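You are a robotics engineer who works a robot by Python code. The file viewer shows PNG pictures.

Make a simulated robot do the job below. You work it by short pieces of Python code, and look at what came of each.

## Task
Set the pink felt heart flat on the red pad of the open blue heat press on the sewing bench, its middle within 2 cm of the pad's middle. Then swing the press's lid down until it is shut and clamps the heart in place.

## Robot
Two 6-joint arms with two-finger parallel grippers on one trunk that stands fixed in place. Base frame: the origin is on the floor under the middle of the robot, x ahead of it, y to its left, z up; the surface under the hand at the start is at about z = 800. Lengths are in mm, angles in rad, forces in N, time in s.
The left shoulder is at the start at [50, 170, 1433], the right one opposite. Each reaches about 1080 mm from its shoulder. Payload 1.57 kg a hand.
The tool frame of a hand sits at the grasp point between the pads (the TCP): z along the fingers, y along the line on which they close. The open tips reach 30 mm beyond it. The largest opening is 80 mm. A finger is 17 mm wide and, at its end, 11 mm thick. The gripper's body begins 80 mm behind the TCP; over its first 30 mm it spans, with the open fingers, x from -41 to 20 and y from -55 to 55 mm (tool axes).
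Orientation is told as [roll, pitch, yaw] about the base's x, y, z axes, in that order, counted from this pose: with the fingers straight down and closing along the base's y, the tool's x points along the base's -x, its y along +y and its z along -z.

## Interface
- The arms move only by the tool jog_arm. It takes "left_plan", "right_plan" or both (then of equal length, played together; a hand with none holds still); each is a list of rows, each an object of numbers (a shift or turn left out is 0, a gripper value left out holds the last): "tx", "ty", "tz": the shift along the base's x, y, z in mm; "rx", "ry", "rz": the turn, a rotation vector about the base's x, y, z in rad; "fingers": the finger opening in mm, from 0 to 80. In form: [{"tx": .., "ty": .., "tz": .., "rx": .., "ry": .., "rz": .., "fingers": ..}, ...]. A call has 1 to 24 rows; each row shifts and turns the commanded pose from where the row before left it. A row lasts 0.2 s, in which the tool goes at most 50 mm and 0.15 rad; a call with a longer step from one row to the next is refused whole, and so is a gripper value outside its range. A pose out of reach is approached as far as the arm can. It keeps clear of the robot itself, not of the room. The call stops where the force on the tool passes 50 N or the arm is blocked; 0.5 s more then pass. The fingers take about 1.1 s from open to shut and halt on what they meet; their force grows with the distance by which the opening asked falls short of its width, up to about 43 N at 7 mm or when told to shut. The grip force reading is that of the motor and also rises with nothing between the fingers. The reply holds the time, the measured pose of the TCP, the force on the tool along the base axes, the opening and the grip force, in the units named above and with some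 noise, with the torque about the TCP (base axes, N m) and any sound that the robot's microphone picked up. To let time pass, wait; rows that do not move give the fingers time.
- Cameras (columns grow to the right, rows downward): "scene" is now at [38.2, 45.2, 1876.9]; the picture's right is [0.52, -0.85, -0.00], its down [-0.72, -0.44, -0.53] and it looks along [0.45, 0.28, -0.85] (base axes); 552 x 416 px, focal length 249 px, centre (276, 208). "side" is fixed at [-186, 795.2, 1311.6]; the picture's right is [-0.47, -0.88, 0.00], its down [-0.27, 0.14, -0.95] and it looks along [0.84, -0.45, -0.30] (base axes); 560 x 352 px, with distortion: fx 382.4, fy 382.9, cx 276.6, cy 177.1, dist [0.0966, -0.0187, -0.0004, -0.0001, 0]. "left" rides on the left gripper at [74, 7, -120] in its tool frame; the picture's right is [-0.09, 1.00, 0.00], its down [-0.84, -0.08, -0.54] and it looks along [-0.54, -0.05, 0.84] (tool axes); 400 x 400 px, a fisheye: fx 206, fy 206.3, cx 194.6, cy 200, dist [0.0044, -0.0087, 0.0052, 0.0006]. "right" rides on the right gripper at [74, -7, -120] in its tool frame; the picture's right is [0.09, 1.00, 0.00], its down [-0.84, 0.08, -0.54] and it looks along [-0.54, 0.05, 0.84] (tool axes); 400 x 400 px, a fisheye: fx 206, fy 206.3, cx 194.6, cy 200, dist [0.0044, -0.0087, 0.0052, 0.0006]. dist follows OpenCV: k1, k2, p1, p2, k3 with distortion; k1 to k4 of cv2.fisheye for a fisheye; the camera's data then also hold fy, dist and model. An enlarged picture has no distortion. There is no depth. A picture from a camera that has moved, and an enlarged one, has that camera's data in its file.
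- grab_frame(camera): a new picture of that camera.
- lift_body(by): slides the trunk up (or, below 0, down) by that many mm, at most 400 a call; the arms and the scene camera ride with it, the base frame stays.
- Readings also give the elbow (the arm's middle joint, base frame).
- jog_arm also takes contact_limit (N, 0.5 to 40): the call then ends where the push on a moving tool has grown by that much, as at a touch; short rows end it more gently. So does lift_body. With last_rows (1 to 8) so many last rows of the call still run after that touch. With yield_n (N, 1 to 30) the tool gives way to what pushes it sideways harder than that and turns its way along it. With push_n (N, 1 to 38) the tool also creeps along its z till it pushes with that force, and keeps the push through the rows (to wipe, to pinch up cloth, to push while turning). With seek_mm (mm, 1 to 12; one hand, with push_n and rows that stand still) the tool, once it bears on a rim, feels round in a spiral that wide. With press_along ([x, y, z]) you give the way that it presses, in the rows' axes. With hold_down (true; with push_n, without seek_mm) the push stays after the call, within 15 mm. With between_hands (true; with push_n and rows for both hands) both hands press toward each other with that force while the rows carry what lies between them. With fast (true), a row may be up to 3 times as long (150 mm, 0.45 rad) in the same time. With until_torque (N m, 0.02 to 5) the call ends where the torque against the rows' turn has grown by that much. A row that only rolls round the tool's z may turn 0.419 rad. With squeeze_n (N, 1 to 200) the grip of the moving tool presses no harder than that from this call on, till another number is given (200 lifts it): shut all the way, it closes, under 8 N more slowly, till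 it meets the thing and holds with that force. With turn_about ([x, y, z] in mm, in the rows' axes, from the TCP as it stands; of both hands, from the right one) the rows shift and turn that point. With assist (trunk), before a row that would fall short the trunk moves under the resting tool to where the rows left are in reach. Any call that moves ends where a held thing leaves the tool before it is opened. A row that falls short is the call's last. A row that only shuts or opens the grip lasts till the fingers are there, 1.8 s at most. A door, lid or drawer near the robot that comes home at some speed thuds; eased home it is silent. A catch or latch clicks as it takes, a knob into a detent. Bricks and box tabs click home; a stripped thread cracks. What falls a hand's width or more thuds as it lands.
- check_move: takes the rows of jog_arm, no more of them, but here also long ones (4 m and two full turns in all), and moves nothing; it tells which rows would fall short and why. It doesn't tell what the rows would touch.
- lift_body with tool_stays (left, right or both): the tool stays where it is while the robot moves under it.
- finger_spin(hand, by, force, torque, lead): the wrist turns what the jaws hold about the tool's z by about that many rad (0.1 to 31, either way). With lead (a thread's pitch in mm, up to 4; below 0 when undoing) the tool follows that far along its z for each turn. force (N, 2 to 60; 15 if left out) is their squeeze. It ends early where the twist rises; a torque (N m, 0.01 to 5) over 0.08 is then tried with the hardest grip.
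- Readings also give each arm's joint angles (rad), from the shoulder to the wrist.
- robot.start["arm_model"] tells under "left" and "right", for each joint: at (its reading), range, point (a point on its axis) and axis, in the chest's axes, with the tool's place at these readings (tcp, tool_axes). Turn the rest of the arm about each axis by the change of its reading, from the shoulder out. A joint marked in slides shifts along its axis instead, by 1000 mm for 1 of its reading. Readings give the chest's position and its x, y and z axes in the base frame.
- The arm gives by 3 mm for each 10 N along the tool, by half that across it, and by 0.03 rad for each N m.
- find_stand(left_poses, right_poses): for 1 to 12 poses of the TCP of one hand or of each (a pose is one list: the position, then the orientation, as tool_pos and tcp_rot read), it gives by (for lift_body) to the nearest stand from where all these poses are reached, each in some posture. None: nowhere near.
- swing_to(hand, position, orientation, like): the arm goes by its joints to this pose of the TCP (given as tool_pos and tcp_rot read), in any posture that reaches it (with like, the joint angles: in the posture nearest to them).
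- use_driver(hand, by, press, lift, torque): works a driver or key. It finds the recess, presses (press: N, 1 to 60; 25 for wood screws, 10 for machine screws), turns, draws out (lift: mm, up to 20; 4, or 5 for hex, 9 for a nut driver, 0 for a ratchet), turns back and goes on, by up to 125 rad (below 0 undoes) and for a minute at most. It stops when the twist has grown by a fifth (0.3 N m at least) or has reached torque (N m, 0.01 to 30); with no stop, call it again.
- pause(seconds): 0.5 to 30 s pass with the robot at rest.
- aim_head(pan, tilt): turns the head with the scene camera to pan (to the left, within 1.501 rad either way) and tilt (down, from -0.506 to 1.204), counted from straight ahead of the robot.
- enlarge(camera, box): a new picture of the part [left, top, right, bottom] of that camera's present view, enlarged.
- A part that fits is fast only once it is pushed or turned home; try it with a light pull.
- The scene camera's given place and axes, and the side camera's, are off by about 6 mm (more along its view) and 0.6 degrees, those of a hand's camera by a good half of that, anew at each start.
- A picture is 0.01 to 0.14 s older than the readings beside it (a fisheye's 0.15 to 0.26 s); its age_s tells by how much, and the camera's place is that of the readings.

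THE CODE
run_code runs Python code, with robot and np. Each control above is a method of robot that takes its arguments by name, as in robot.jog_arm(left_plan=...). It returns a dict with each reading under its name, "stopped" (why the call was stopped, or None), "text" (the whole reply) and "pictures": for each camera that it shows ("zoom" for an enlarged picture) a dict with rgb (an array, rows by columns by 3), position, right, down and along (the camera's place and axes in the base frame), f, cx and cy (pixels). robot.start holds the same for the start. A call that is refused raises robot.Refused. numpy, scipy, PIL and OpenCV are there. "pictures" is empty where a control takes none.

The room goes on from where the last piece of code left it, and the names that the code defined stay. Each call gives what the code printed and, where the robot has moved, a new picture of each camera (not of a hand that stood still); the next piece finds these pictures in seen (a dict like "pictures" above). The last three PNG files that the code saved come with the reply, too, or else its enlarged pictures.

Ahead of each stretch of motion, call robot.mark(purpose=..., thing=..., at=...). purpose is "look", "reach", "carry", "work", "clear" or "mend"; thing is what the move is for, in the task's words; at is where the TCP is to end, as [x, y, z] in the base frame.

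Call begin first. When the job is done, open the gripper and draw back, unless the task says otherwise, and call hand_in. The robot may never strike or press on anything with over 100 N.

Request:
begin()

```text
The code runs in /workdir/runs/start0.
time_s: 0.0
left_tool_pos: [293.7, 598.1, 1211.2]
left_tcp_rot: [-0.001, 0.003, 0.001]
left_contact_force: [-0.1, 0.0, 0.5]
left_wrist_torque: [-0.05, 0.01, -0.02]
left_gripper_width: 80.1
left_grip_force: 0.0
left_joint angles: [1.066, 0.0, 0.051, 0.031, 0.005, -1.564, -1.068]
left_elbow: [232.7, 503.8, 1431.3]
right_tool_pos: [681.0, -125.8, 1209.3]
right_tcp_rot: [-0.001, 0.001, 0.001]
right_contact_force: [-0.8, 0.1, -0.6]
right_wrist_torque: [0.01, 0.02, 0.01]
right_gripper_width: 80.0
right_grip_force: 0.0
right_joint angles: [-0.063, 0.0, 0.099, 0.12, 0.003, -1.562, 0.065]
right_elbow: [567.9, -135.2, 1434.3]
trunk travel left (down, up): [-938.0, 32.0]
chest position: [11.4, 5.3, 1435.3]
chest axes: [[1.0, 0.0012, -0.0089], [-0.0012, 1.0, -0.0044], [0.0089, 0.0044, 1.0]]
head pan, tilt: [0.548, 1.0]
at 0 s; pictures: scene, right, left, side
```

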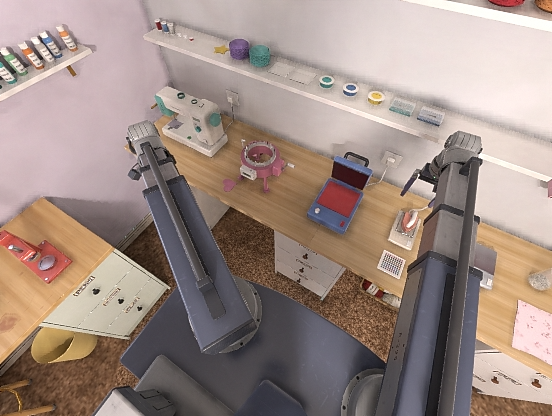

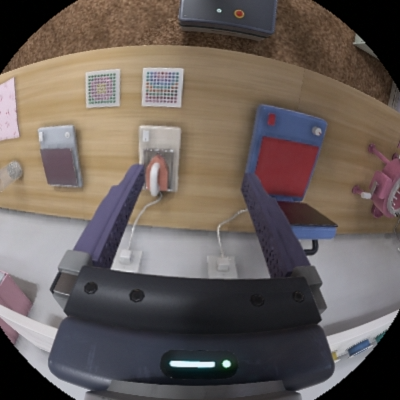

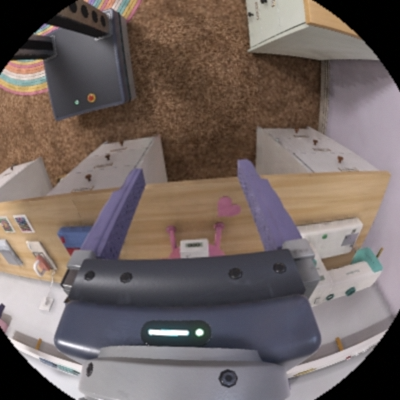

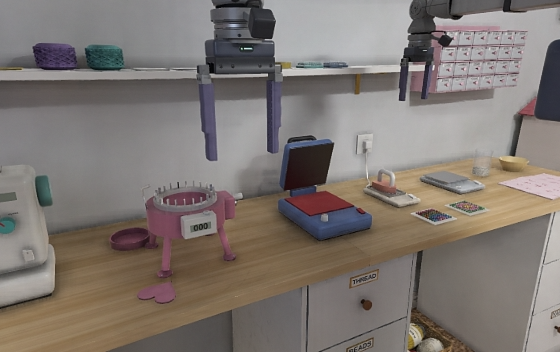

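```python
from PIL import Image
import json
S=robot.start
for k,p in S['pictures'].items():
    print(k,{a:(np.round(b,4).tolist() if not isinstance(b,str) else b) for a,b in p.items() if a!='rgb'})
def save(p,name,scale=1):
    im=Image.fromarray(np.asarray(p['rgb']).astype(np.uint8))
    if scale!=1: im=im.resize((im.width*scale,im.height*scale),Image.BICUBIC)
    im.save(name)
Z={}
def zoom(cam,box,name):
    r=robot.enlarge(camera=cam,box=box)
    p=r['pictures']['zoom']; Z[name]=p
    save(p,name+'.png')
    print(name,p['rgb'].shape,{a:(np.round(b,4).tolist() if not isinstance(b,str) else b) for a,b in p.items() if a!='rgb'})
    return p
zoom('scene',[295,145,390,240],'sc_press')
zoom('side',[265,125,385,245],'si_press')
zoom('right',[230,90,360,270],'r_press')
print(S['arm_model'])
```

```text
scene {'position': [38.2, 45.2, 1876.9], 'right': [0.5218, -0.8531, -0.0009], 'down': [-0.7224, -0.4413, -0.5323], 'along': [0.4537, 0.2784, -0.8465], 'f': 249.2, 'cx': 276.0, 'cy': 208.0, 'age_s': 0.038}
right {'position': [608.7, -131.5, 1329.8], 'right': [-0.0911, 0.9959, 0.0006], 'down': [0.8375, 0.0762, 0.541], 'along': [0.5387, 0.0499, -0.841], 'f': 206.0, 'cx': 194.6, 'cy': 200.0, 'fy': 206.3, 'dist': [0.0044, -0.0087, 0.0052, 0.0006], 'model': 'fisheye', 'age_s': 0.236}
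left {'position': [221.7, 604.9, 1330.7], 'right': [0.0917, 0.9958, -0.0005], 'down': [0.8377, -0.0769, 0.5407], 'along': [0.5384, -0.05, -0.8412], 'f': 206.0, 'cx': 194.6, 'cy': 200.0, 'fy': 206.3, 'dist': [0.0044, -0.0087, 0.0052, 0.0006], 'model': 'fisheye', 'age_s': 0.203}
side {'position': [-186.0, 795.2, 1311.6], 'right': [-0.4671, -0.8842, 0.0], 'down': [-0.2652, 0.1401, -0.954], 'along': [0.8435, -0.4456, -0.2999], 'f': 382.4, 'cx': 276.6, 'cy': 177.1, 'fy': 382.9, 'dist': [0.0966, -0.0187, -0.0004, -0.0001, 0.0], 'model': 'radial', 'age_s': 0.088}
sc_press (416, 552, 3) {'position': [38.2, 45.2, 1876.9], 'right': [0.5218, -0.8531, -0.0009], 'down': [-0.7224, -0.4413, -0.5323], 'along': [0.4537, 0.2784, -0.8465], 'f': 1091.1, 'cx': -15.2, 'cy': 275.9, 'age_s': 0.038}
si_press (350, 560, 3) {'position': [-186.0, 795.2, 1311.6], 'right': [-0.4671, -0.8842, 0.0], 'down': [-0.2652, 0.1401, -0.954], 'along': [0.8435, -0.4456, -0.2999], 'f': 1120.0, 'cx': 139.3, 'cy': 151.9, 'age_s': 0.088}
r_press (400, 400, 3) {'position': [608.7, -131.5, 1329.8], 'right': [-0.0911, 0.9959, 0.0006], 'down': [0.8375, 0.0762, 0.541], 'along': [0.5387, 0.0499, -0.841], 'f': 318.2, 'cx': -18.3, 'cy': 252.7, 'age_s': 0.236}
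{'left': {'at': [1.06657, 0.0, 0.05131, 0.03142, 0.00489, -1.56382, -1.06779], 'range': [[-1.8675, 1.8675], [0.0, 0.0], [0.0, 0.24435], [0.0, 0.24435], [-2.86234, 2.86234], [-2.00713, 2.00713], [-3.00197, 3.00197]], 'point': [[38.2, 164.2, -110.0], [37.2, 163.7, 0.0], [197.2, 453.8, 2.7], [222.0, 498.8, 3.1], [222.0, 498.8, 3.1], [270.3, 586.3, 3.9], [271.4, 586.9, -61.0]], 'axis': [[-0.0089, -0.0044, 1.0], [0.0, 0.0, 0.0], [0.483, 0.8756, 0.0082], [0.483, 0.8756, 0.0082], [-0.483, -0.8756, -0.0082], [0.8755, -0.4831, 0.0106], [-0.0166, -0.0082, 0.9998]], 'slides': [False, False, True, True, False, False, False], 'tcp': [274.0, 588.2, -216.0], 'tool_axes': [[-0.9999, 0.0012, -0.0166], [0.001, 1.0, 0.0083], [0.0166, 0.0082, -0.9998]]}, 'right': {'at': [-0.06301, 0.0, 0.09931, 0.1206, 0.00262, -1.56259, 0.0644], 'range': [[-1.8675, 1.8675], [0.0, 0.0], [0.0, 0.24435], [0.0, 0.24435], [-2.86234, 2.86234], [-2.00713, 2.00713], [-3.00197, 3.00197]], 'point': [[38.2, -175.8, -111.5], [37.2, -176.3, -1.5], [415.7, -152.4, 2.0], [556.0, -143.6, 3.3], [556.0, -143.6, 3.3], [655.8, -137.3, 4.2], [656.9, -136.8, -60.8]], 'axis': [[0.0089, 0.0044, -1.0], [0.0, 0.0, 0.0], [0.998, 0.063, 0.0092], [0.998, 0.063, 0.0092], [0.998, 0.063, 0.0092], [0.0631, -0.998, -0.0065], [0.017, 0.0076, -0.9998]], 'slides': [False, False, True, True, False, False, False], 'tcp': [659.6, -135.6, -215.8], 'tool_axes': [[-0.9999, 0.0014, -0.0169], [0.0013, 1.0, 0.0076], [0.017, 0.0076, -0.9998]]}}
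at 0 s; pictures: sc_press.png, si_press.png, r_press.png
```

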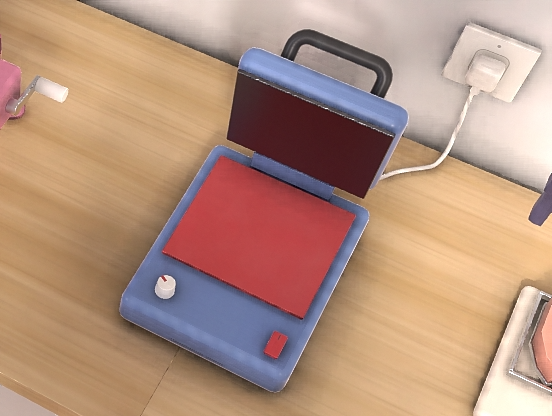

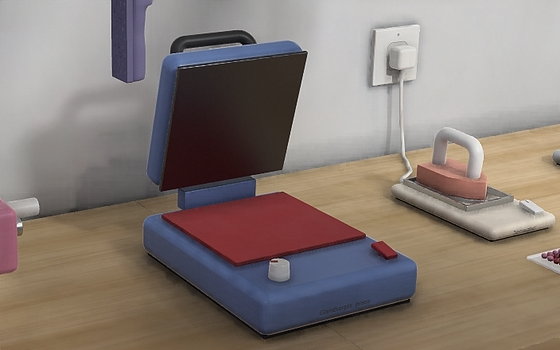

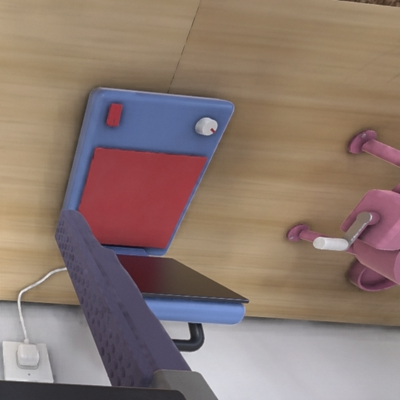

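```python
zoom('scene',[205,160,265,205],'sc_heart')
zoom('side',[115,255,205,311],'si_heart')
zoom('left',[195,175,265,245],'l_heart')
```

```text
sc_heart (416, 552, 3) {'position': [38.2, 45.2, 1876.9], 'right': [0.5218, -0.8531, -0.0009], 'down': [-0.7224, -0.4413, -0.5323], 'along': [0.4537, 0.2784, -0.8465], 'f': 2292.4, 'cx': 653.2, 'cy': 442.6, 'age_s': 0.038}
si_heart (350, 560, 3) {'position': [-186.0, 795.2, 1311.6], 'right': [-0.4671, -0.8842, 0.0], 'down': [-0.2652, 0.1401, -0.954], 'along': [0.8435, -0.4456, -0.2999], 'f': 2410.1, 'cx': 1001.8, 'cy': -481.4, 'age_s': 0.088}
l_heart (400, 400, 3) {'position': [221.7, 604.9, 1330.7], 'right': [0.0917, 0.9958, -0.0005], 'down': [0.8377, -0.0769, 0.5407], 'along': [0.5384, -0.05, -0.8412], 'f': 1112.6, 'cx': -2.3, 'cy': 141.9, 'age_s': 0.203}
at 0 s; pictures: sc_heart.png, si_heart.png, l_heart.png
```

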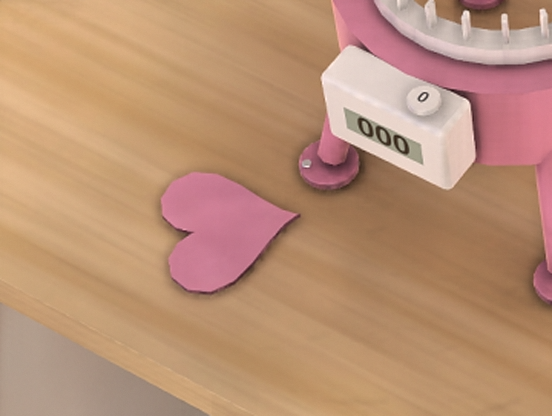

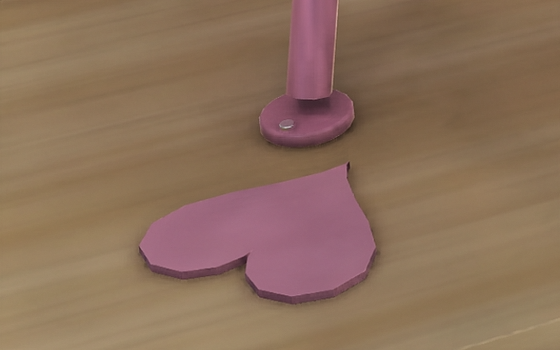

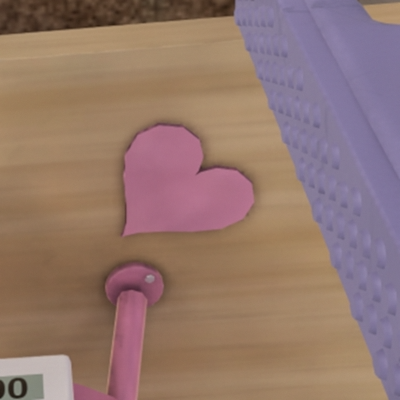

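```python
np.set_printoptions(precision=1,suppress=True)
import cv2
def ray(p,u,v):
    f=p['f'];fy=p.get('fy',f)
    m=p.get('model')
    if m=='fisheye':
        K=np.array([[f,0,p['cx']],[0,fy,p['cy']],[0,0,1.]])
        x,y=cv2.fisheye.undistortPoints(np.array([[[u,v]]],float),K,np.array(p['dist'],float))[0,0]
    elif m=='radial':
        K=np.array([[f,0,p['cx']],[0,fy,p['cy']],[0,0,1.]])
        x,y=cv2.undistortPoints(np.array([[[u,v]]],float),K,np.array(p['dist'],float))[0,0]
    else:
        x=(u-p['cx'])/f;y=(v-p['cy'])/fy
    d=np.array(p['along'])+x*np.array(p['right'])+y*np.array(p['down'])
    return np.array(p['position'],float),d/np.linalg.norm(d)
def tri(*obs):
    A=np.zeros((3,3));b=np.zeros(3);rs=[]
    for p,u,v in obs:
        if isinstance(p,str):p=Z[p]
        o,d=ray(p,u,v);M=np.eye(3)-np.outer(d,d);A+=M;b+=M@o;rs.append((o,M))
    X=np.linalg.solve(A,b)
    return X,np.array([np.linalg.norm(M@(X-o)) for o,M in rs])
def onz(p,u,v,z):
    if isinstance(p,str):p=Z[p]
    o,d=ray(p,u,v);return o+d*(z-o[2])/d[2]
def proj(p,X):
    if isinstance(p,str):p=Z[p]
    d=np.array(X,float)-np.array(p['position']);x,y,z=d@np.array(p['right']),d@np.array(p['down']),d@np.array(p['along'])
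    f=p['f'];fy=p.get('fy',f);m=p.get('model')
    if m=='fisheye':
        r=np.hypot(x,y);th=np.arctan2(r,z);k=p['dist'];td=th*(1+k[0]*th**2+k[1]*th**4+k[2]*th**6+k[3]*th**8)
        return np.array([p['cx']+f*td*x/r,p['cy']+fy*td*y/r])
    x/=z;y/=z
    if m=='radial':
        k=p['dist'];r2=x*x+y*y;s=1+k[0]*r2+k[1]*r2*r2;x,y=x*s,y*s
    return np.array([p['cx']+f*x,p['cy']+fy*y])
print('tip',tri(('sc_heart',299,214),('si_heart',348,162),('l_heart',122,235)))
print('notch',tri(('sc_heart',193,232),('si_heart',248,254),('l_heart',201,171)))
print('screw',tri(('sc_heart',306,163),('si_heart',286,125),('l_heart',149,279)))
print('pad FL',tri(('sc_press',163,252),('si_press',235,263),('r_press',208,156)))
print('pad FR',tri(('sc_press',303,317),('si_press',366,234),('r_press',96,148)))
print('pad BL',tri(('sc_press',219,157),('si_press',162,214),('r_press',165,248)))
print('pad BR',tri(('sc_press',355,214),('si_press',282,191)))
print('knob',tri(('sc_press',166,282),('si_press',278,262),('r_press',208,127)))
print('platen top L',tri(('sc_press',238,70),('si_press',177,67),('r_press',249,301)))
print('platen top R',tri(('sc_press',394,136),('si_press',307,52)))
print('platen bot L',tri(('sc_press',227,139),('si_press',161,190)))
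print('platen bot R',tri(('sc_press',364,198),('si_press',282,170)))
print('handle L',tri(('sc_press',299,36),('si_press',180,42),('r_press',196,343)))
print('handle R',tri(('sc_press',385,70),('si_press',244,35)))
```

```text
tip (array([626. , 644.6, 815.7]), array([8.8, 4.2, 5.2]))
notch (array([584.2, 689.7, 815.5]), array([8.2, 4.2, 4.4]))
screw (array([656.6, 660.2, 819.8]), array([9.2, 4.5, 5.7]))
pad FL (array([710.3, 217.6, 859.2]), array([9.1, 6.2, 4.3]))
pad FR (array([712.4,  49.7, 860.2]), array([11.3,  8.5,  5.4]))
pad BL (array([867.1, 218.2, 860.6]), array([11.5,  7.8,  6.4]))
pad BR (array([858.4,  57.7, 869.1]), array([8.3, 8.3]))
knob (array([669.9, 193.4, 869.7]), array([11.1,  6.7,  6.2]))
platen top L (array([ 833.2,  218.8, 1039.4]), array([9.9, 6.8, 5.2]))
platen top R (array([ 821.7,   56.7, 1045.7]), array([7.7, 7.7]))
platen bot L (array([860.2, 221.5, 896.4]), array([7.5, 7.5]))
platen bot R (array([862.6,  56.4, 894.5]), array([8.8, 8.8]))
handle L (array([ 898.8,  179. , 1050.3]), array([13. ,  8. ,  7.2]))
handle R (array([ 890.7,   94.8, 1055.6]), array([6.3, 6.3]))
at 0 s; pictures: none, as the robot has not moved
```

```python
zoom('side',[160,0,330,170],'si_grip')
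zoom('side',[190,115,300,175],'si_tips')
zoom('side',[105,170,265,310],'si_knit')
for plan in ([{'tz':-40}],[{'tz':-200}],[{'tx':300,'ty':80,'tz':-380,'rz':0.75}]):
    try:
        r=robot.check_move(left_plan=plan);print(r['text'])
    except Exception as e: print(e)
print(robot.find_stand(left_poses=[[600,670,830,0,0,0.75]])['text'])
print(robot.find_stand(left_poses=[[785,135,885,0,0,0]])['text'])
```

```text
si_grip (350, 560, 3) {'position': [-186.0, 795.2, 1311.6], 'right': [-0.4671, -0.8842, 0.0], 'down': [-0.2652, 0.1401, -0.954], 'along': [0.8435, -0.4456, -0.2999], 'f': 804.5, 'cx': 345.4, 'cy': 364.7, 'age_s': 0.088}
si_tips (350, 560, 3) {'position': [-186.0, 795.2, 1311.6], 'right': [-0.4671, -0.8842, 0.0], 'down': [-0.2652, 0.1401, -0.954], 'along': [0.8435, -0.4456, -0.2999], 'f': 1953.1, 'cx': 440.3, 'cy': 338.0, 'age_s': 0.088}
si_knit (350, 560, 3) {'position': [-186.0, 795.2, 1311.6], 'right': [-0.4671, -0.8842, 0.0], 'down': [-0.2652, 0.1401, -0.954], 'along': [0.8435, -0.4456, -0.2999], 'f': 966.8, 'cx': 507.5, 'cy': 17.9, 'age_s': 0.088}
left hand would fall short: row 1 (row 1: the arm can't take that pose from this posture; short by 39.0 mm and 0.0 rad; no clear posture reaches the last pose from here; with assist the robot looks for a place from which the rows are in reach)
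left hand would fall short: row 1 (row 1: the arm can't take that pose from this posture; short by 199.0 mm and 0.0 rad; the last pose is in reach with the trunk moved by -200.0 mm; with assist the robot looks for a place from which the rows are in reach)
left hand would fall short: row 1 (row 1: the arm can't take that pose from this posture; short by 490.0 mm and 0.75 rad; no clear posture reaches the last pose from here; with assist the robot looks for a place from which the rows are in reach)
by: None
by: None
at 0 s; pictures: scene, side, si_grip.png, si_tips.png, si_knit.png
```

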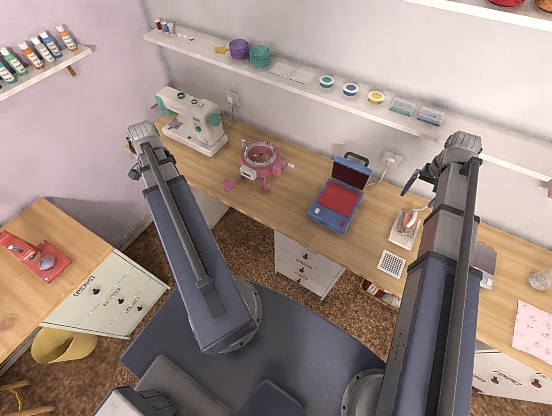

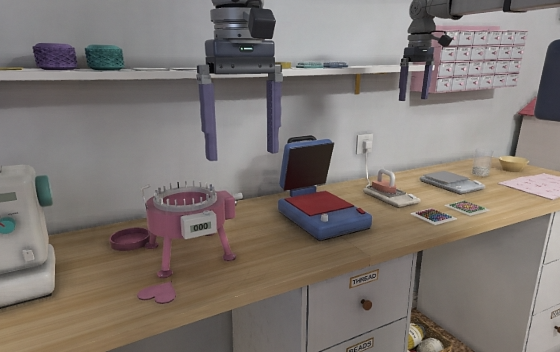

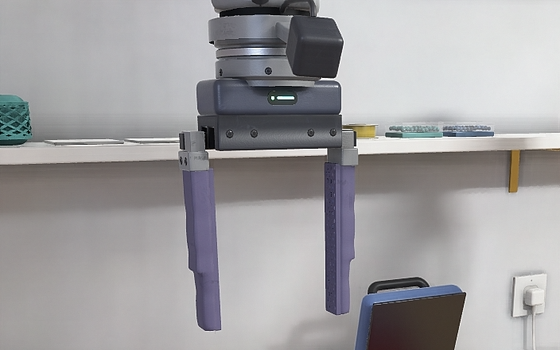

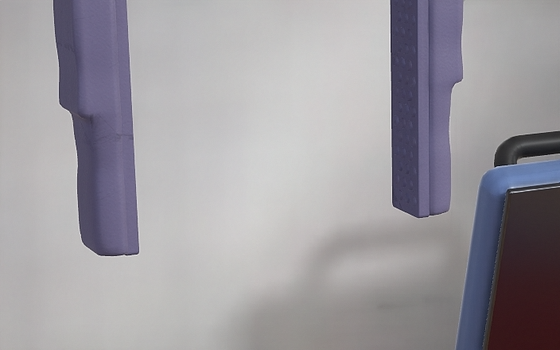

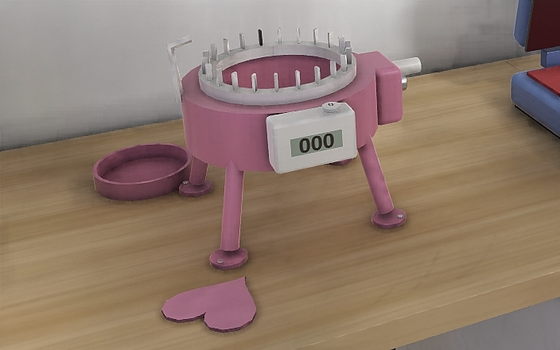

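```python
for z in (811.2,861.2,911.2):
    print(z,robot.find_stand(left_poses=[[600,670,z,0,0,0.75]])['text'],robot.find_stand(left_poses=[[785,135,z,0,0,0]])['text'])
for plan in ([{'tx':300,'ty':80,'rz':0.75}],[{'tx':490,'ty':-460}],[{'ry':-0.2}],[{'ry':-0.2,'tz':4.4}]):
    r=robot.check_move(left_plan=plan);print(r['text'])
zoom('scene',[325,148,385,193],'sc_lid')
zoom('side',[272,130,342,200],'si_lid')
zoom('right',[270,190,345,265],'r_lid')
```

```text
811.2 by: None by: None
861.2 by: None by: None
911.2 by: None by: None
every row is in reach
every row is in reach
left hand would fall short: row 1 (row 1: the arm can't take that pose from this posture; short by 2.0 mm and 0.052 rad; no clear posture reaches the last pose from here; it does with the tool turned by [0.0, 0.262, 0.0] rad about the base axes; with assist the robot looks for a place from which the rows are in reach)
every row is in reach
sc_lid (416, 552, 3) {'position': [38.2, 45.2, 1876.9], 'right': [0.5218, -0.8531, -0.0009], 'down': [-0.7224, -0.4413, -0.5323], 'along': [0.4537, 0.2784, -0.8465], 'f': 2292.4, 'cx': -450.8, 'cy': 553.0, 'age_s': 0.038}
si_lid (350, 560, 3) {'position': [-186.0, 795.2, 1311.6], 'right': [-0.4671, -0.8842, 0.0], 'down': [-0.2652, 0.1401, -0.954], 'along': [0.8435, -0.4456, -0.2999], 'f': 1917.3, 'cx': 127.8, 'cy': 235.2, 'age_s': 0.088}
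r_lid (400, 400, 3) {'position': [608.7, -131.5, 1329.8], 'right': [-0.0911, 0.9959, 0.0006], 'down': [0.8375, 0.0762, 0.541], 'along': [0.5387, 0.0499, -0.841], 'f': 725.6, 'cx': -278.4, 'cy': 74.9, 'age_s': 0.236}
at 0 s; pictures: scene, side, sc_lid.png, si_lid.png, r_lid.png
```

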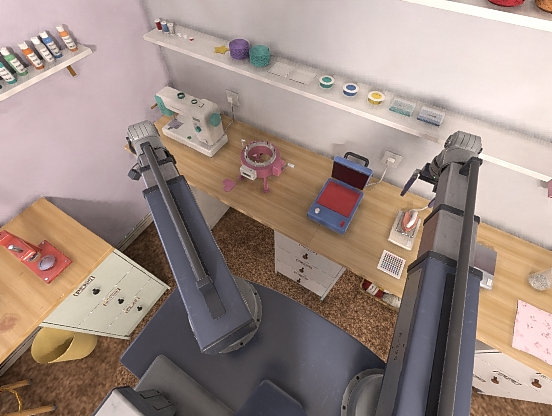

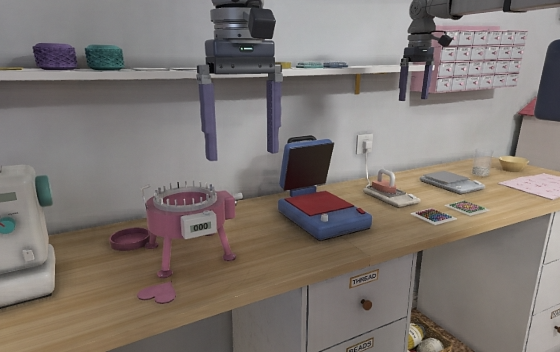

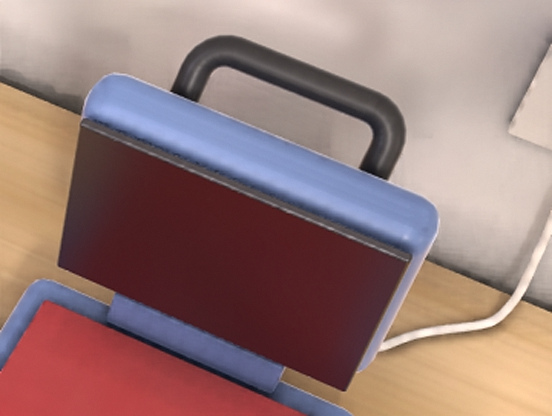

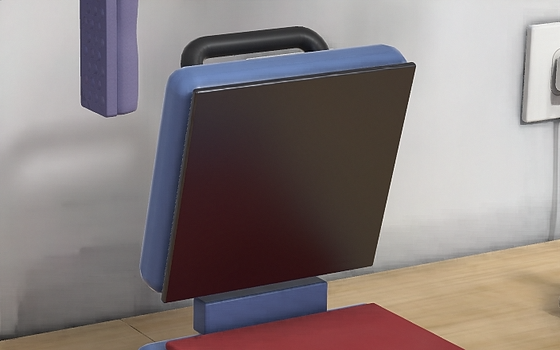

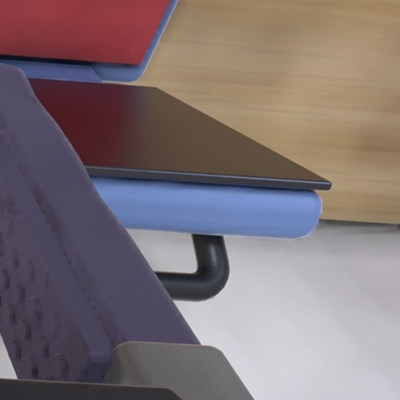

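```python
from scipy.optimize import least_squares
from scipy.spatial.transform import Rotation as Rot
for X in ([285.2,638.1,1181.2],[285.2,558.1,1181.2],[302.2,558.1,1181.2]):print(proj('si_tips',X))
zoom('side',[380,55,460,105],'si_rtips')
for X in ([672.5,-85.8,1179.3],[672.5,-165.8,1179.3],[689.5,-165.8,1179.3]):print(proj('si_rtips',X))
zoom('scene',[365,195,465,285],'sc_iron')
zoom('right',[70,55,200,205],'r_iron')
```

```text
[127.3 251. ]
[402.6 216.3]
[375.7 203.6]
si_rtips (350, 560, 3) {'position': [-186.0, 795.2, 1311.6], 'right': [-0.4671, -0.8842, 0.0], 'down': [-0.2652, 0.1401, -0.954], 'along': [0.8435, -0.4456, -0.2999], 'f': 2697.5, 'cx': -711.2, 'cy': 846.3, 'age_s': 0.088}
[170.5 321.7]
[304.2 312. ]
[274.4 308.3]
sc_iron (416, 552, 3) {'position': [38.2, 45.2, 1876.9], 'right': [0.5218, -0.8531, -0.0009], 'down': [-0.7224, -0.4413, -0.5323], 'along': [0.4537, 0.2784, -0.8465], 'f': 1151.8, 'cx': -366.5, 'cy': 60.1, 'age_s': 0.038}
r_iron (400, 400, 3) {'position': [608.7, -131.5, 1329.8], 'right': [-0.0911, 0.9959, 0.0006], 'down': [0.8375, 0.0762, 0.541], 'along': [0.5387, 0.0499, -0.841], 'f': 386.0, 'cx': 361.2, 'cy': 389.1, 'age_s': 0.236}
at 0 s; pictures: si_rtips.png, sc_iron.png, r_iron.png
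```

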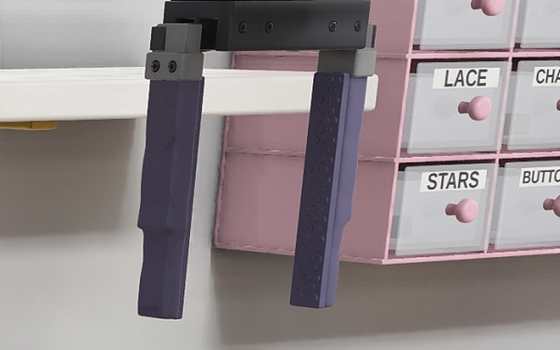

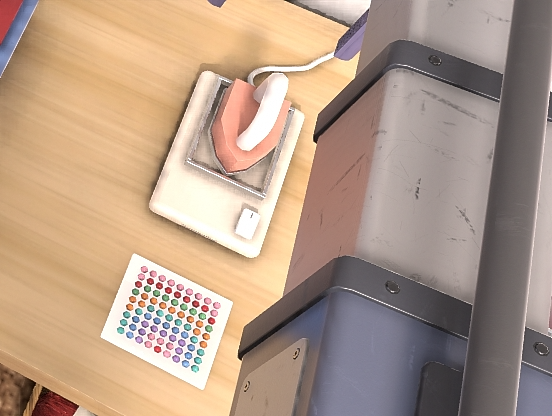

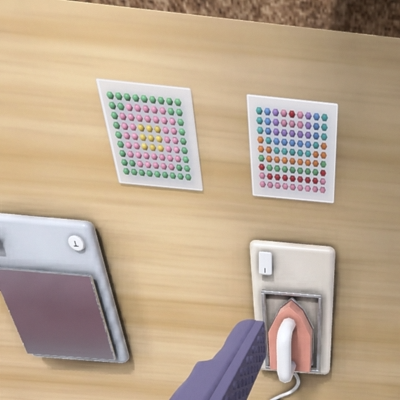

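```python
zoom('side',[355,155,495,235],'si_iron')
zoom('scene',[215,130,305,200],'sc_knit')
zoom('left',[155,180,255,270],'l_knit')
```

```text
si_iron (350, 560, 3) {'position': [-186.0, 795.2, 1311.6], 'right': [-0.4671, -0.8842, 0.0], 'down': [-0.2652, 0.1401, -0.954], 'along': [0.8435, -0.4456, -0.2999], 'f': 1592.3, 'cx': -324.6, 'cy': 101.0, 'age_s': 0.088}
sc_knit (416, 552, 3) {'position': [38.2, 45.2, 1876.9], 'right': [0.5218, -0.8531, -0.0009], 'down': [-0.7224, -0.4413, -0.5323], 'along': [0.4537, 0.2784, -0.8465], 'f': 1480.8, 'cx': 371.1, 'cy': 463.5, 'age_s': 0.038}
l_knit (400, 400, 3) {'position': [221.7, 604.9, 1330.7], 'right': [0.0917, 0.9958, -0.0005], 'down': [0.8377, -0.0769, 0.5407], 'along': [0.5384, -0.05, -0.8412], 'f': 774.4, 'cx': 156.6, 'cy': 97.7, 'age_s': 0.203}
at 0 s; pictures: si_iron.png, sc_knit.png, l_knit.png
```

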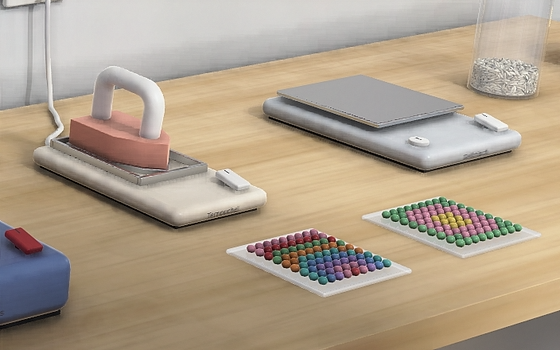

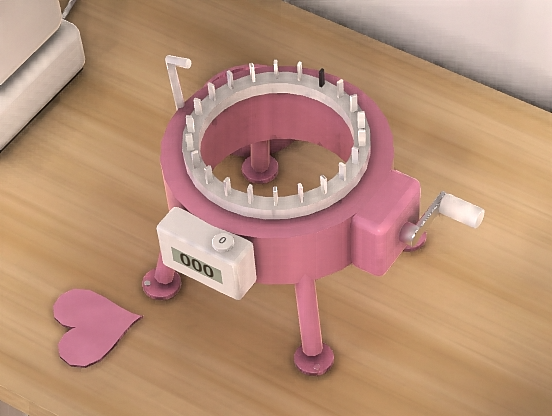

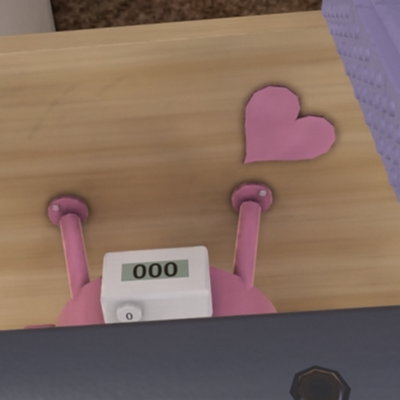

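```python
OBS={
'tip':[('sc_heart',299,214),('si_heart',348,162),('l_heart',122,235)],
'notch':[('sc_heart',193,232),('si_heart',248,254),('l_heart',201,171)],
'screw':[('sc_heart',306,163),('si_heart',286,125),('l_heart',149,279)],
'screw2':[('si_knit',400,216),('l_knit',56,208)],
'cbtn':[('sc_knit',222,240),('si_knit',334,105),('l_knit',129,316)],
'c000':[('sc_knit',197,266),('si_knit',316,142),('l_knit',155,270)],
'padFL':[('sc_press',163,252),('si_press',235,263),('r_press',208,156)],
'padFR':[('sc_press',303,317),('si_press',366,234),('r_press',96,148)],
'padBL':[('sc_press',219,157),('si_press',162,214),('r_press',165,248)],
'padBR':[('sc_press',355,214),('si_press',282,191)],
'knob':[('sc_press',166,282),('si_press',278,262),('r_press',208,127)],
'plTL':[('sc_lid',81,122),('si_lid',194,93),('r_lid',331,183)],
'plTR':[('sc_lid',410,260),('si_lid',415,66)],
'plBL':[('sc_lid',58,265),('si_lid',165,302),('r_lid',156,88)],
'plBR':[('sc_lid',345,391),('si_lid',373,265)],
'b1':[('sc_iron',100,339),('si_iron',324,294),('r_iron',337,103)],
'b2':[('sc_iron',203,389),('si_iron',411,269),('r_iron',247,94)],
'b3':[('sc_iron',233,302),('r_iron',254,195)],
'b4':[('sc_iron',133,254),('si_iron',227,250),('r_iron',334,203)],
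'g1':[('si_iron',461,256),('r_iron',190,89)],
'g2':[('si_iron',540,234),('r_iron',96,79)],
'g4':[('si_iron',362,216),('r_iron',203,191)],
'isw':[('sc_iron',248,221),('si_iron',233,178),('r_iron',265,263)],
'scb':[('si_iron',418,139),('r_iron',75,243)],
}
CTRL=[('si_tips',138,253,[285.2,638.1,1181.2]),('si_tips',419,217,[285.2,558.1,1181.2]),('si_tips',393,206,[302.2,558.1,1181.2]),
('si_rtips',182,318,[672.5,-85.8,1179.3]),('si_rtips',318,308,[672.5,-165.8,1179.3]),('si_rtips',290,304,[689.5,-165.8,1179.3])]
cams=['sc','si','l','r']
def corr(p,c):
    q=dict(p);M=np.array([p['right'],p['down'],p['along']]).T
    q['position']=np.array(p['position'])+M@c[:3]
    M2=M@Rot.from_rotvec(c[3:6]).as_matrix()
    q['right'],q['down'],q['along']=M2.T
    return q
def BA(OBS,CTRL,extra=None):
    names=list(OBS)
    X0=np.array([tri(*OBS[n])[0] for n in names])
    def res(x):
        C={k:x[6*i:6*i+6] for i,k in enumerate(cams)}
        X=x[24:].reshape(-1,3);r=[];cache={}
        def P(n):
            if n not in cache: cache[n]=corr(Z[n],C[n.split('_')[0]])
            return cache[n]
        for n,Xi in zip(names,X):
            for im,u,v in OBS[n]:
                s=max(1.0,Z[im]['f']/1200)
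                r+=list((proj(P(im),Xi)-[u,v])/s)
        for im,u,v,Xi in CTRL:
            r+=list((proj(P(im),Xi)-[u,v])/4)
        for k in cams:
            s=1 if k in('sc','si') else 0.55
            r+=list(C[k][:3]/(np.array([3.5,3.5,6])*s))+list(C[k][3:]/(0.007*s))
        if extra: r+=extra(dict(zip(names,X)))
        return np.array(r)
    o=least_squares(res,np.r_[np.zeros(24),X0.ravel()],x_scale=np.r_[np.tile([1,1,1,.002,.002,.002],4),np.ones(X0.size)])
    C={k:o.x[6*i:6*i+6] for i,k in enumerate(cams)}
    return C,dict(zip(names,o.x[24:].reshape(-1,3))),o
def extra(X):
    zs=[X[k][2] for k in('b1','b2','b3','b4','g1','g2','g4')]
    zp=[X[k][2] for k in('padFL','padFR','padBL','padBR')]
    return list(np.array(zs)-np.mean(zs))+list(np.array(zp)-np.mean(zp))+[X['tip'][2]-X['notch'][2],(X['tip'][2]-np.mean(zs))/2]
C,PX,o=BA(OBS,CTRL,extra)
print(o.cost,len(o.fun),np.abs(o.fun).max())
for k in C:print(k,C[k][:3],np.degrees(C[k][3:]).round(2).tolist())
for k in PX:print(k,PX[k])
```

```text
28.095599491386878 175 1.6110286431743361
sc [ 1.8  2.  -4.3] [-0.27, 0.37, 0.35]
si [-2.1 -1.1  0.9] [-0.1, -0.17, 0.0]
l [ 0.9  1.9 -2.5] [-0.27, 0.25, 0.01]
r [ 0.5 -0.6 -0.9] [0.25, -0.09, 0.22]
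tip [638.6 645.3 803.8]
notch [595.9 691.5 803.8]
screw [671.  661.1 807. ]
screw2 [670.6 476.8 808. ]
cbtn [648.4 548.4 956.6]
c000 [636.4 568.9 926. ]
padFL [711.8 214.7 856.3]
padFR [713.5  46.3 856.5]
padBL [869.1 215.  856.5]
padBR [872.   47.4 856.5]
knob [671.1 190.6 867.2]
plTL [ 835.   215.4 1035.2]
plTR [ 835.2   46.6 1034.9]
plBL [874.1 214.2 884.3]
plBR [874.3  46.4 883.7]
b1 [ 572.3 -159.5  804.2]
b2 [ 573.6 -257.6  804.8]
b3 [ 672.5 -257.4  804.4]
b4 [ 671.6 -158.9  804.4]
g1 [ 574.6 -318.6  804.2]
g2 [ 574.7 -417.4  804.3]
g4 [ 672.6 -318.4  804.3]
isw [ 747.4 -240.9  829. ]
scb [ 742.8 -475.2  828. ]
at 0 s; pictures: none, as the robot has not moved
```

```python
def ZC(n): return corr(Z[n],C[n.split('_')[0]])
def tric(*obs): return tri(*[(ZC(n),u,v) for n,u,v in obs])
def ortho(p,x0,x1,y0,y1,z,s=4):
    # picture: up = +x, left = +y
    xs=np.arange(x1,x0,-1/s);ys=np.arange(y1,y0,-1/s)
    Xg,Yg=np.meshgrid(xs,ys,indexing='ij')
    d=np.stack([Xg,Yg,np.full_like(Xg,z)],-1)-np.array(p['position'])
    x,y,zz=d@np.array(p['right']),d@np.array(p['down']),d@np.array(p['along'])
    f=p['f'];fy=p.get('fy',f)
    if p.get('model')=='fisheye':
        r=np.hypot(x,y);th=np.arctan2(r,zz);k=p['dist'];td=th*(1+k[0]*th**2+k[1]*th**4+k[2]*th**6+k[3]*th**8)
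        u=p['cx']+f*td*x/r;v=p['cy']+fy*td*y/r
    else:
        u=p['cx']+f*x/zz;v=p['cy']+fy*y/zz
    return cv2.remap(np.asarray(p['rgb']).astype(np.uint8),u.astype(np.float32),v.astype(np.float32),cv2.INTER_CUBIC)
ims=[ortho(ZC(n),560,700,610,750,803.8,3) for n in('l_heart','sc_heart','si_heart')]
Image.fromarray(np.hstack(ims)).save('ortho.png')
def heart_outline(im,x1,y1,s,seed):
    lab=cv2.cvtColor(im,cv2.COLOR_RGB2LAB).astype(float)
    sc=lab[...,1]-lab[...,2]
    i,j=int((x1-seed[0])*s),int((y1-seed[1])*s)
    th=(sc[i-5:i+5,j-5:j+5].mean()+np.median(sc))/2
    m=(sc>th).astype(np.uint8)
    n,l=cv2.connectedComponents(m)
    m=(l==l[i,j]).astype(np.uint8)
    c=max(cv2.findContours(m,cv2.RETR_EXTERNAL,cv2.CHAIN_APPROX_NONE)[0],key=len)[:,0]
    ii,jj=np.nonzero(m)
    return np.c_[x1-c[:,1]/s,y1-c[:,0]/s],np.array([x1-ii.mean()/s,y1-jj.mean()/s])
for im in ims[:2]:
    o_,c_=heart_outline(im,700,750,3,(612,675))
    print(c_,[(a,round(float(np.ptp(o_@[-np.sin(np.radians(a)),np.cos(np.radians(a))])),1)) for a in range(-50,135,5)])
print('counter top front L',tric(('sc_knit',161,226),('si_knit',277,120),('l_knit',210,290)))
print('counter top front R',tric(('sc_knit',238,275),('si_knit',352,108),('l_knit',104,294)))
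print('handle L',tric(('sc_lid',215,52),('si_lid',199,50),('r_lid',209,283)))
print('handle R',tric(('sc_lid',387,113),('si_lid',309,41)))
print('neck top L',tric(('sc_lid',114,292),('si_lid',205,304)))
print('neck top R',tric(('sc_lid',283,368),('si_lid',327,283)))
print('yarn guide',tric(('sc_knit',170,59),('si_knit',170,45)))
print('crank end',tric(('sc_knit',479,218),('si_knit',419,65),('r_press',315,243)))
print('socket',tric(('sc_press',493,64),('si_press',396,54)))
```

```text
[605.7 679.4] [(-50, 90.1), (-45, 90.0), (-40, 89.4), (-35, 88.2), (-30, 86.5), (-25, 85.4), (-20, 84.3), (-15, 82.7), (-10, 80.7), (-5, 78.2), (0, 78.3), (5, 79.7), (10, 80.9), (15, 82.2), (20, 82.8), (25, 82.8), (30, 82.4), (35, 81.4), (40, 79.8), (45, 79.2), (50, 81.2), (55, 82.6), (60, 83.5), (65, 83.8), (70, 83.5), (75, 82.6), (80, 81.1), (85, 79.9), (90, 78.7), (95, 80.8), (100, 83.1), (105, 84.7), (110, 85.8), (115, 86.7), (120, 88.3), (125, 89.6), (130, 90.1)]
[605.4 679.7] [(-50, 90.7), (-45, 90.7), (-40, 90.3), (-35, 89.2), (-30, 87.7), (-25, 86.2), (-20, 85.2), (-15, 83.8), (-10, 81.7), (-5, 79.2), (0, 79.3), (5, 80.8), (10, 81.9), (15, 83.0), (20, 83.6), (25, 83.5), (30, 82.9), (35, 81.6), (40, 79.8), (45, 79.0), (50, 81.0), (55, 82.4), (60, 83.2), (65, 83.4), (70, 83.1), (75, 82.3), (80, 81.3), (85, 80.1), (90, 78.3), (95, 81.0), (100, 83.3), (105, 85.0), (110, 86.2), (115, 86.9), (120, 88.5), (125, 89.9), (130, 90.7)]
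counter top front L (array([637.6, 604.9, 952.5]), array([2.5, 3.4, 4.7]))
counter top front R (array([636.5, 529.6, 947.6]), array([6.8, 6.7, 2.9]))
handle L (array([ 903. ,  174. , 1045.6]), array([1.2, 0.8, 1.1]))
handle R (array([ 906.6,   86.3, 1043.9]), array([2.4, 2.4]))
neck top L (array([879.5, 180.4, 875.3]), array([0.6, 0.6]))
neck top R (array([880. ,  80.9, 874. ]), array([0.2, 0.2]))
yarn guide (array([ 761.8,  673.4, 1001.5]), array([0.6, 0.6]))
crank end (array([808.8, 394.7, 917.1]), array([1.8, 1.1, 1.1]))
socket (array([ 855.4,  -35.4, 1068.4]), array([66.7, 66.7]))
at 0 s; pictures: ortho.png
```

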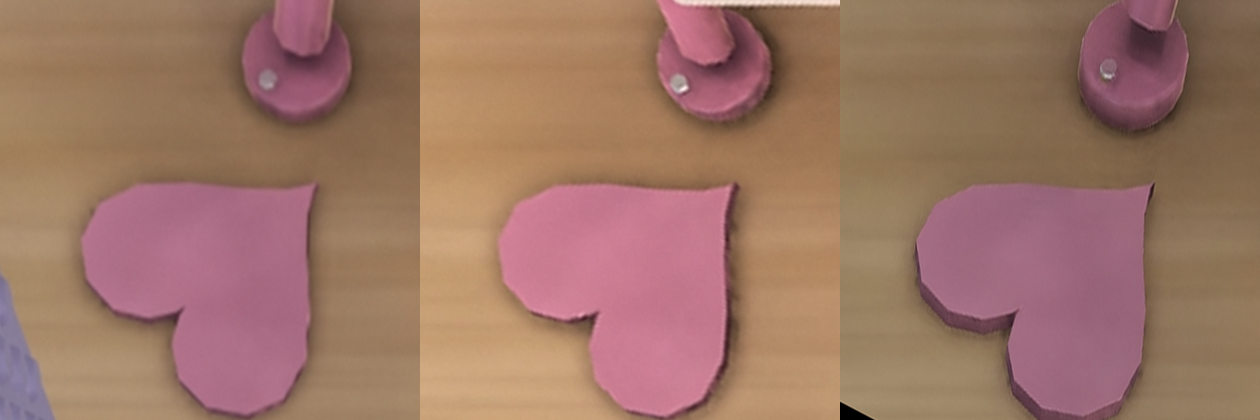

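```python
for tz in(-5,-10,-20,-30):
    print(tz,robot.check_move(left_plan=[{'tz':tz}])['text'])
for tz in(-20,-40,-200):
    print('both',tz,robot.check_move(left_plan=[{'tz':tz}],right_plan=[{'tz':tz}])['text'])
print(robot.check_move(right_plan=[{'tx':-250,'ty':-220}])['text'])
print(robot.check_move(left_plan=[{'tx':290,'ty':72,'tz':-380}])['text'])
print(robot.check_move(left_plan=[{'tx':290,'ty':72,'tz':-200}])['text'])
for z in (1211,1111,1011,911,831):
    print(z,robot.find_stand(left_poses=[[583,670,z,0,0,0]])['text'],robot.find_stand(left_poses=[[293.7,598.1,z,0,0,0]])['text'])
print('edge',onz(ZC('l_heart'),0,35,800),onz(ZC('l_heart'),230,17,800),onz(ZC('r_iron'),100,5,800),onz(ZC('r_iron'),395,37,800))
zoom('side',[250,40,420,110],'si_shelf')
zoom('scene',[300,60,460,180],'sc_shelf')
```

```text
-5 left hand would fall short: row 1 (row 1: the arm can't take that pose from this posture; short by 5.0 mm and 0.0 rad; no clear posture reaches the last pose from here; with assist the robot looks for a place from which the rows are in reach)
-10 left hand would fall short: row 1 (row 1: the arm can't take that pose from this posture; short by 10.0 mm and 0.0 rad; no clear posture reaches the last pose from here; with assist the robot looks for a place from which the rows are in reach)
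-20 left hand would fall short: row 1 (row 1: the arm can't take that pose from this posture; short by 20.0 mm and 0.0 rad; no clear posture reaches the last pose from here; with assist the robot looks for a place from which the rows are in reach)
-30 left hand would fall short: row 1 (row 1: the arm can't take that pose from this posture; short by 30.0 mm and 0.0 rad; no clear posture reaches the last pose from here; with assist the robot looks for a place from which the rows are in reach)
both -20 left hand would fall short: row 1 (row 1: the arm can't take that pose from this posture; short by 20.0 mm and 0.0 rad; no clear posture reaches the last pose from here; with assist the robot looks for a place from which the rows are in reach)
right hand would fall short: row 1 (row 1: the arm can't take that pose from this posture; short by 20.0 mm and 0.0 rad; no clear posture reaches the last pose from here; with assist the robot looks for a place from which the rows are in reach)
both -40 left hand would fall short: row 1 (row 1: the arm can't take that pose from this posture; short by 39.0 mm and 0.0 rad; no clear posture reaches the last pose from here; with assist the robot looks for a place from which the rows are in reach)
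right hand would fall short: row 1 (row 1: the arm can't take that pose from this posture; short by 39.0 mm and 0.0 rad; no clear posture reaches the last pose from here; with assist the robot looks for a place from which the rows are in reach)
both -200 left hand would fall short: row 1 (row 1: the arm can't take that pose from this posture; short by 199.0 mm and 0.0 rad; the last pose is in reach with the trunk moved by -200.0 mm; with assist the robot looks for a place from which the rows are in reach)
right hand would fall short: row 1 (row 1: the arm can't take that pose from this posture; short by 199.0 mm and 0.0 rad; the last pose is in reach with the trunk moved by -200.0 mm; with assist the robot looks for a place from which the rows are in reach)
every row is in reach
left hand would fall short: row 1 (row 1: the arm can't take that pose from this posture; short by 482.0 mm and 0.0 rad; no clear posture reaches the last pose from here; with assist the robot looks for a place from which the rows are in reach)
left hand would fall short: row 1 (row 1: the arm can't take that pose from this posture; short by 358.0 mm and 0.0 rad; the last pose is in reach with the trunk moved by -200.0 mm; with assist the robot looks for a place from which the rows are in reach)
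1211 by: None by: None
1111 by: None by: None
1011 by: None by: None
911 by: None by: None
831 by: None by: None
edge [499.2 583.8 800. ] [499.7 707.  800. ] [ 514.6 -399.6  800. ] [ 512.7 -103.7  800. ]
si_shelf (350, 560, 3) {'position': [-186.0, 795.2, 1311.6], 'right': [-0.4671, -0.8842, 0.0], 'down': [-0.2652, 0.1401, -0.954], 'along': [0.8435, -0.4456, -0.2999], 'f': 1276.9, 'cx': 88.4, 'cy': 510.7, 'age_s': 0.088}
sc_shelf (416, 552, 3) {'position': [38.2, 45.2, 1876.9], 'right': [0.5218, -0.8531, -0.0009], 'down': [-0.7224, -0.4413, -0.5323], 'along': [0.4537, 0.2784, -0.8465], 'f': 859.7, 'cx': -82.8, 'cy': 511.6, 'age_s': 0.038}
at 0 s; pictures: scene, side, si_shelf.png, sc_shelf.png
```

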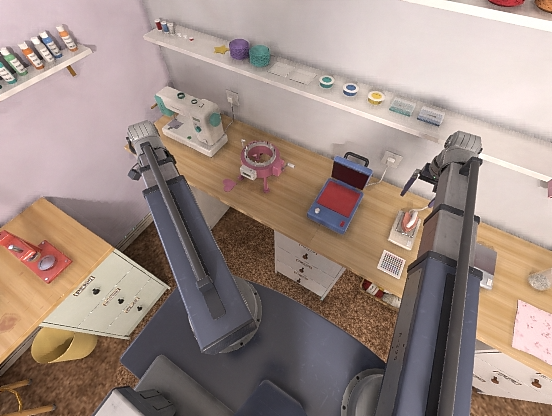

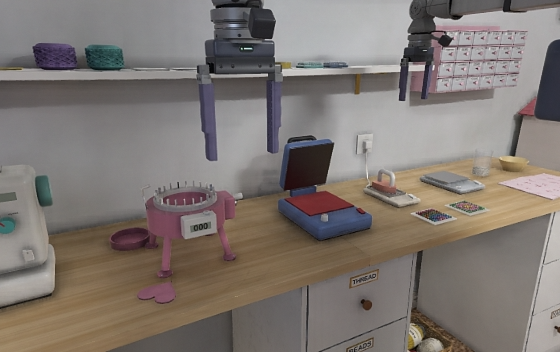

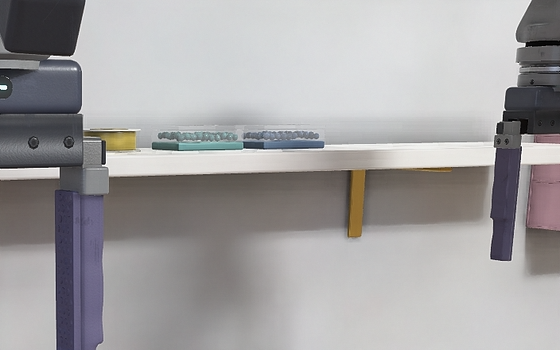

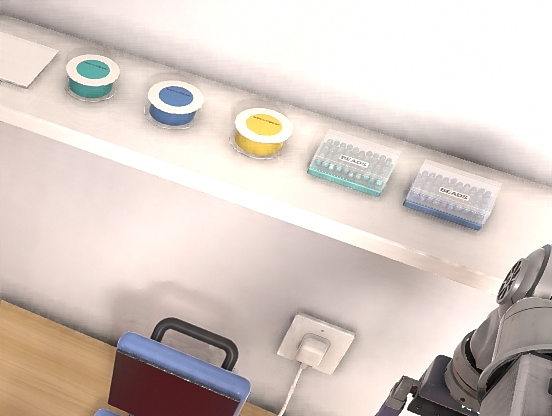

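```python
print('teal FL',tric(('sc_shelf',306,174),('si_shelf',179,150)))
print('teal FR',tric(('sc_shelf',378,197),('si_shelf',243,149)))
print('blue FL',tric(('sc_shelf',402,207),('si_shelf',269,149)))
print('blue FR',tric(('sc_shelf',479,232),('si_shelf',324,148)))
print('socket screw',tric(('sc_shelf',322,331),('si_press',394,33)))
# shelf front top edge: intersect the two planes
def plane(n,a,b):
    o,d1=ray(ZC(n),*a);_,d2=ray(ZC(n),*b);nn=np.cross(d1,d2);return nn,nn@o
def line_at_y(p1,p2,y):
    return np.linalg.solve(np.array([p1[0],p2[0],[0,1,0]]),[p1[1],p2[1],y])
print('top edge',line_at_y(plane('sc_shelf',(0,105),(500,278)),plane('si_shelf',(110,155),(490,147)),130))
print('bot edge',line_at_y(plane('sc_shelf',(0,120),(480,290)),plane('si_shelf',(110,177),(490,165)),130))
zoom('side',[380,0,560,112],'si_rarm')
zoom('scene',[380,110,520,215],'sc_rarm')
zoom('scene',[110,75,240,185],'sc_larm')
```

```text
teal FL (array([ 958.9,   93.6, 1270.7]), array([0.1, 0.1]))
teal FR (array([ 961. ,   14.8, 1270.6]), array([0.1, 0.1]))
blue FL (array([ 954.9,  -12.4, 1271.2]), array([1.5, 1.5]))
blue FR (array([ 961.7,  -91. , 1269.7]), array([0.5, 0.5]))
socket screw (array([ 854.4,  -31.4, 1092.9]), array([64.9, 64.9]))
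top edge [ 899.8  130.  1269.7]
bot edge [ 899.9  130.  1249.9]
si_rarm (350, 560, 3) {'position': [-186.0, 795.2, 1311.6], 'right': [-0.4671, -0.8842, 0.0], 'down': [-0.2652, 0.1401, -0.954], 'along': [0.8435, -0.4456, -0.2999], 'f': 1212.8, 'cx': -309.9, 'cy': 546.8, 'age_s': 0.088}
sc_rarm (416, 552, 3) {'position': [38.2, 45.2, 1876.9], 'right': [0.5218, -0.8531, -0.0009], 'down': [-0.7224, -0.4413, -0.5323], 'along': [0.4537, 0.2784, -0.8465], 'f': 982.5, 'cx': -410.1, 'cy': 387.4, 'age_s': 0.038}
sc_larm (416, 552, 3) {'position': [38.2, 45.2, 1876.9], 'right': [0.5218, -0.8531, -0.0009], 'down': [-0.7224, -0.4413, -0.5323], 'along': [0.4537, 0.2784, -0.8465], 'f': 942.3, 'cx': 658.0, 'cy': 503.0, 'age_s': 0.038}
at 0 s; pictures: si_rarm.png, sc_rarm.png, sc_larm.png
```

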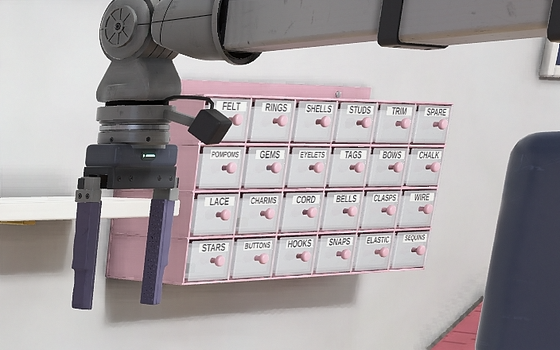

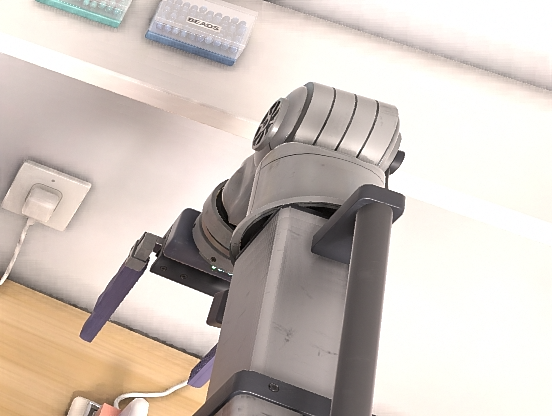

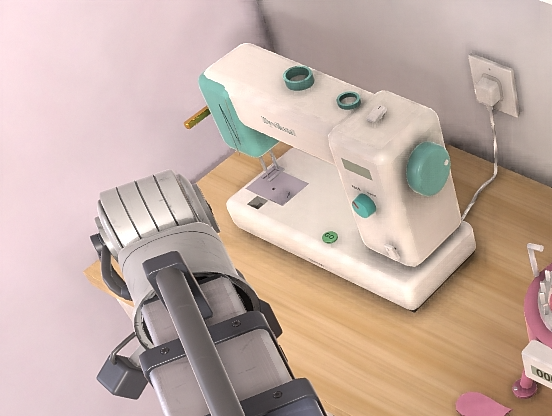

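```python
def show(r,h='left'):
    print('t',r.get('time_s'),'stop',r['stopped'],'pos',r[h+'_tool_pos'],'rot',r[h+'_tcp_rot'],'F',r[h+'_contact_force'],'T',r[h+'_wrist_torque'],'w',r[h+'_gripper_width'],'g',r[h+'_grip_force'],'chest',r.get('chest position'),'R',r['right_tool_pos'])
    for l in r['text'].split('\n'):
        if 'sound' in l.lower() or 'hear' in l.lower() or 'micro' in l.lower(): print('   ',l)
def ease(n):
    t=np.linspace(0,1,n+1);s=t*t*(3-2*t);return np.diff(s)
def line(d,n,fingers=None):
    rows=[{'tx':float(d[0]*k),'ty':float(d[1]*k),'tz':float(d[2]*k)} for k in ease(n)]
    if fingers is not None:
        for q in rows:q['fingers']=fingers
    return rows
robot.mark(purpose='reach',thing='pink felt heart',at=[580,670,831])
r=robot.jog_arm(left_plan=line([580-293.7,670-598.1,0],10,62),right_plan=line([-221,-18,0],10));show(r)
r=robot.lift_body(by=-190);show(r)
print(r['text'])
```

```text
t 2.5 stop None pos [580.8, 670.3, 1206.8] rot [-0.003, 0.005, 0.001] F [0.1, 0.0, 0.4] T [0.0, 0.0, -0.02] w 61.8 g 0.1 chest [12.4, 7.5, 1435.0] R [462.2, -144.6, 1211.4]
t 5.2 stop None pos [581.0, 670.4, 1016.5] rot [-0.003, 0.003, 0.001] F [0.5, 0.1, -0.5] T [0.02, 0.0, 0.04] w 61.8 g 0.0 chest [10.8, 6.0, 1244.6] R [461.0, -143.6, 1022.5]
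time_s: 5.2
left_tool_pos: [581.0, 670.4, 1016.5]
left_tcp_rot: [-0.003, 0.003, 0.001]
left_contact_force: [0.5, 0.1, -0.5]
left_wrist_torque: [0.02, 0.0, 0.04]
left_gripper_width: 61.8
left_grip_force: 0.0
left_joint angles: [0.761, 0.0, 0.168, 0.15, 0.002, -1.564, -0.761]
left_elbow: [500.4, 597.2, 1244.2]
right_tool_pos: [461.0, -143.6, 1022.5]
right_tcp_rot: [-0.001, 0.001, 0.001]
right_contact_force: [-0.5, 0.0, 0.5]
right_wrist_torque: [-0.02, 0.0, 0.02]
right_gripper_width: 80.0
right_grip_force: 0.0
right_joint angles: [-0.052, 0.0, 0.0, 0.002, 0.002, -1.564, 0.052]
right_elbow: [351.2, -153.3, 1244.4]
trunk travel left (down, up): [-748.0, 222.0]
chest position: [10.8, 6.0, 1244.6]
chest axes: [[1.0, -0.0001, -0.0087], [0.0001, 1.0, -0.0047], [0.0087, 0.0047, 1.0]]
head pan, tilt: [0.548, 1.0]
at 5 s; pictures: scene, right, left, side
```

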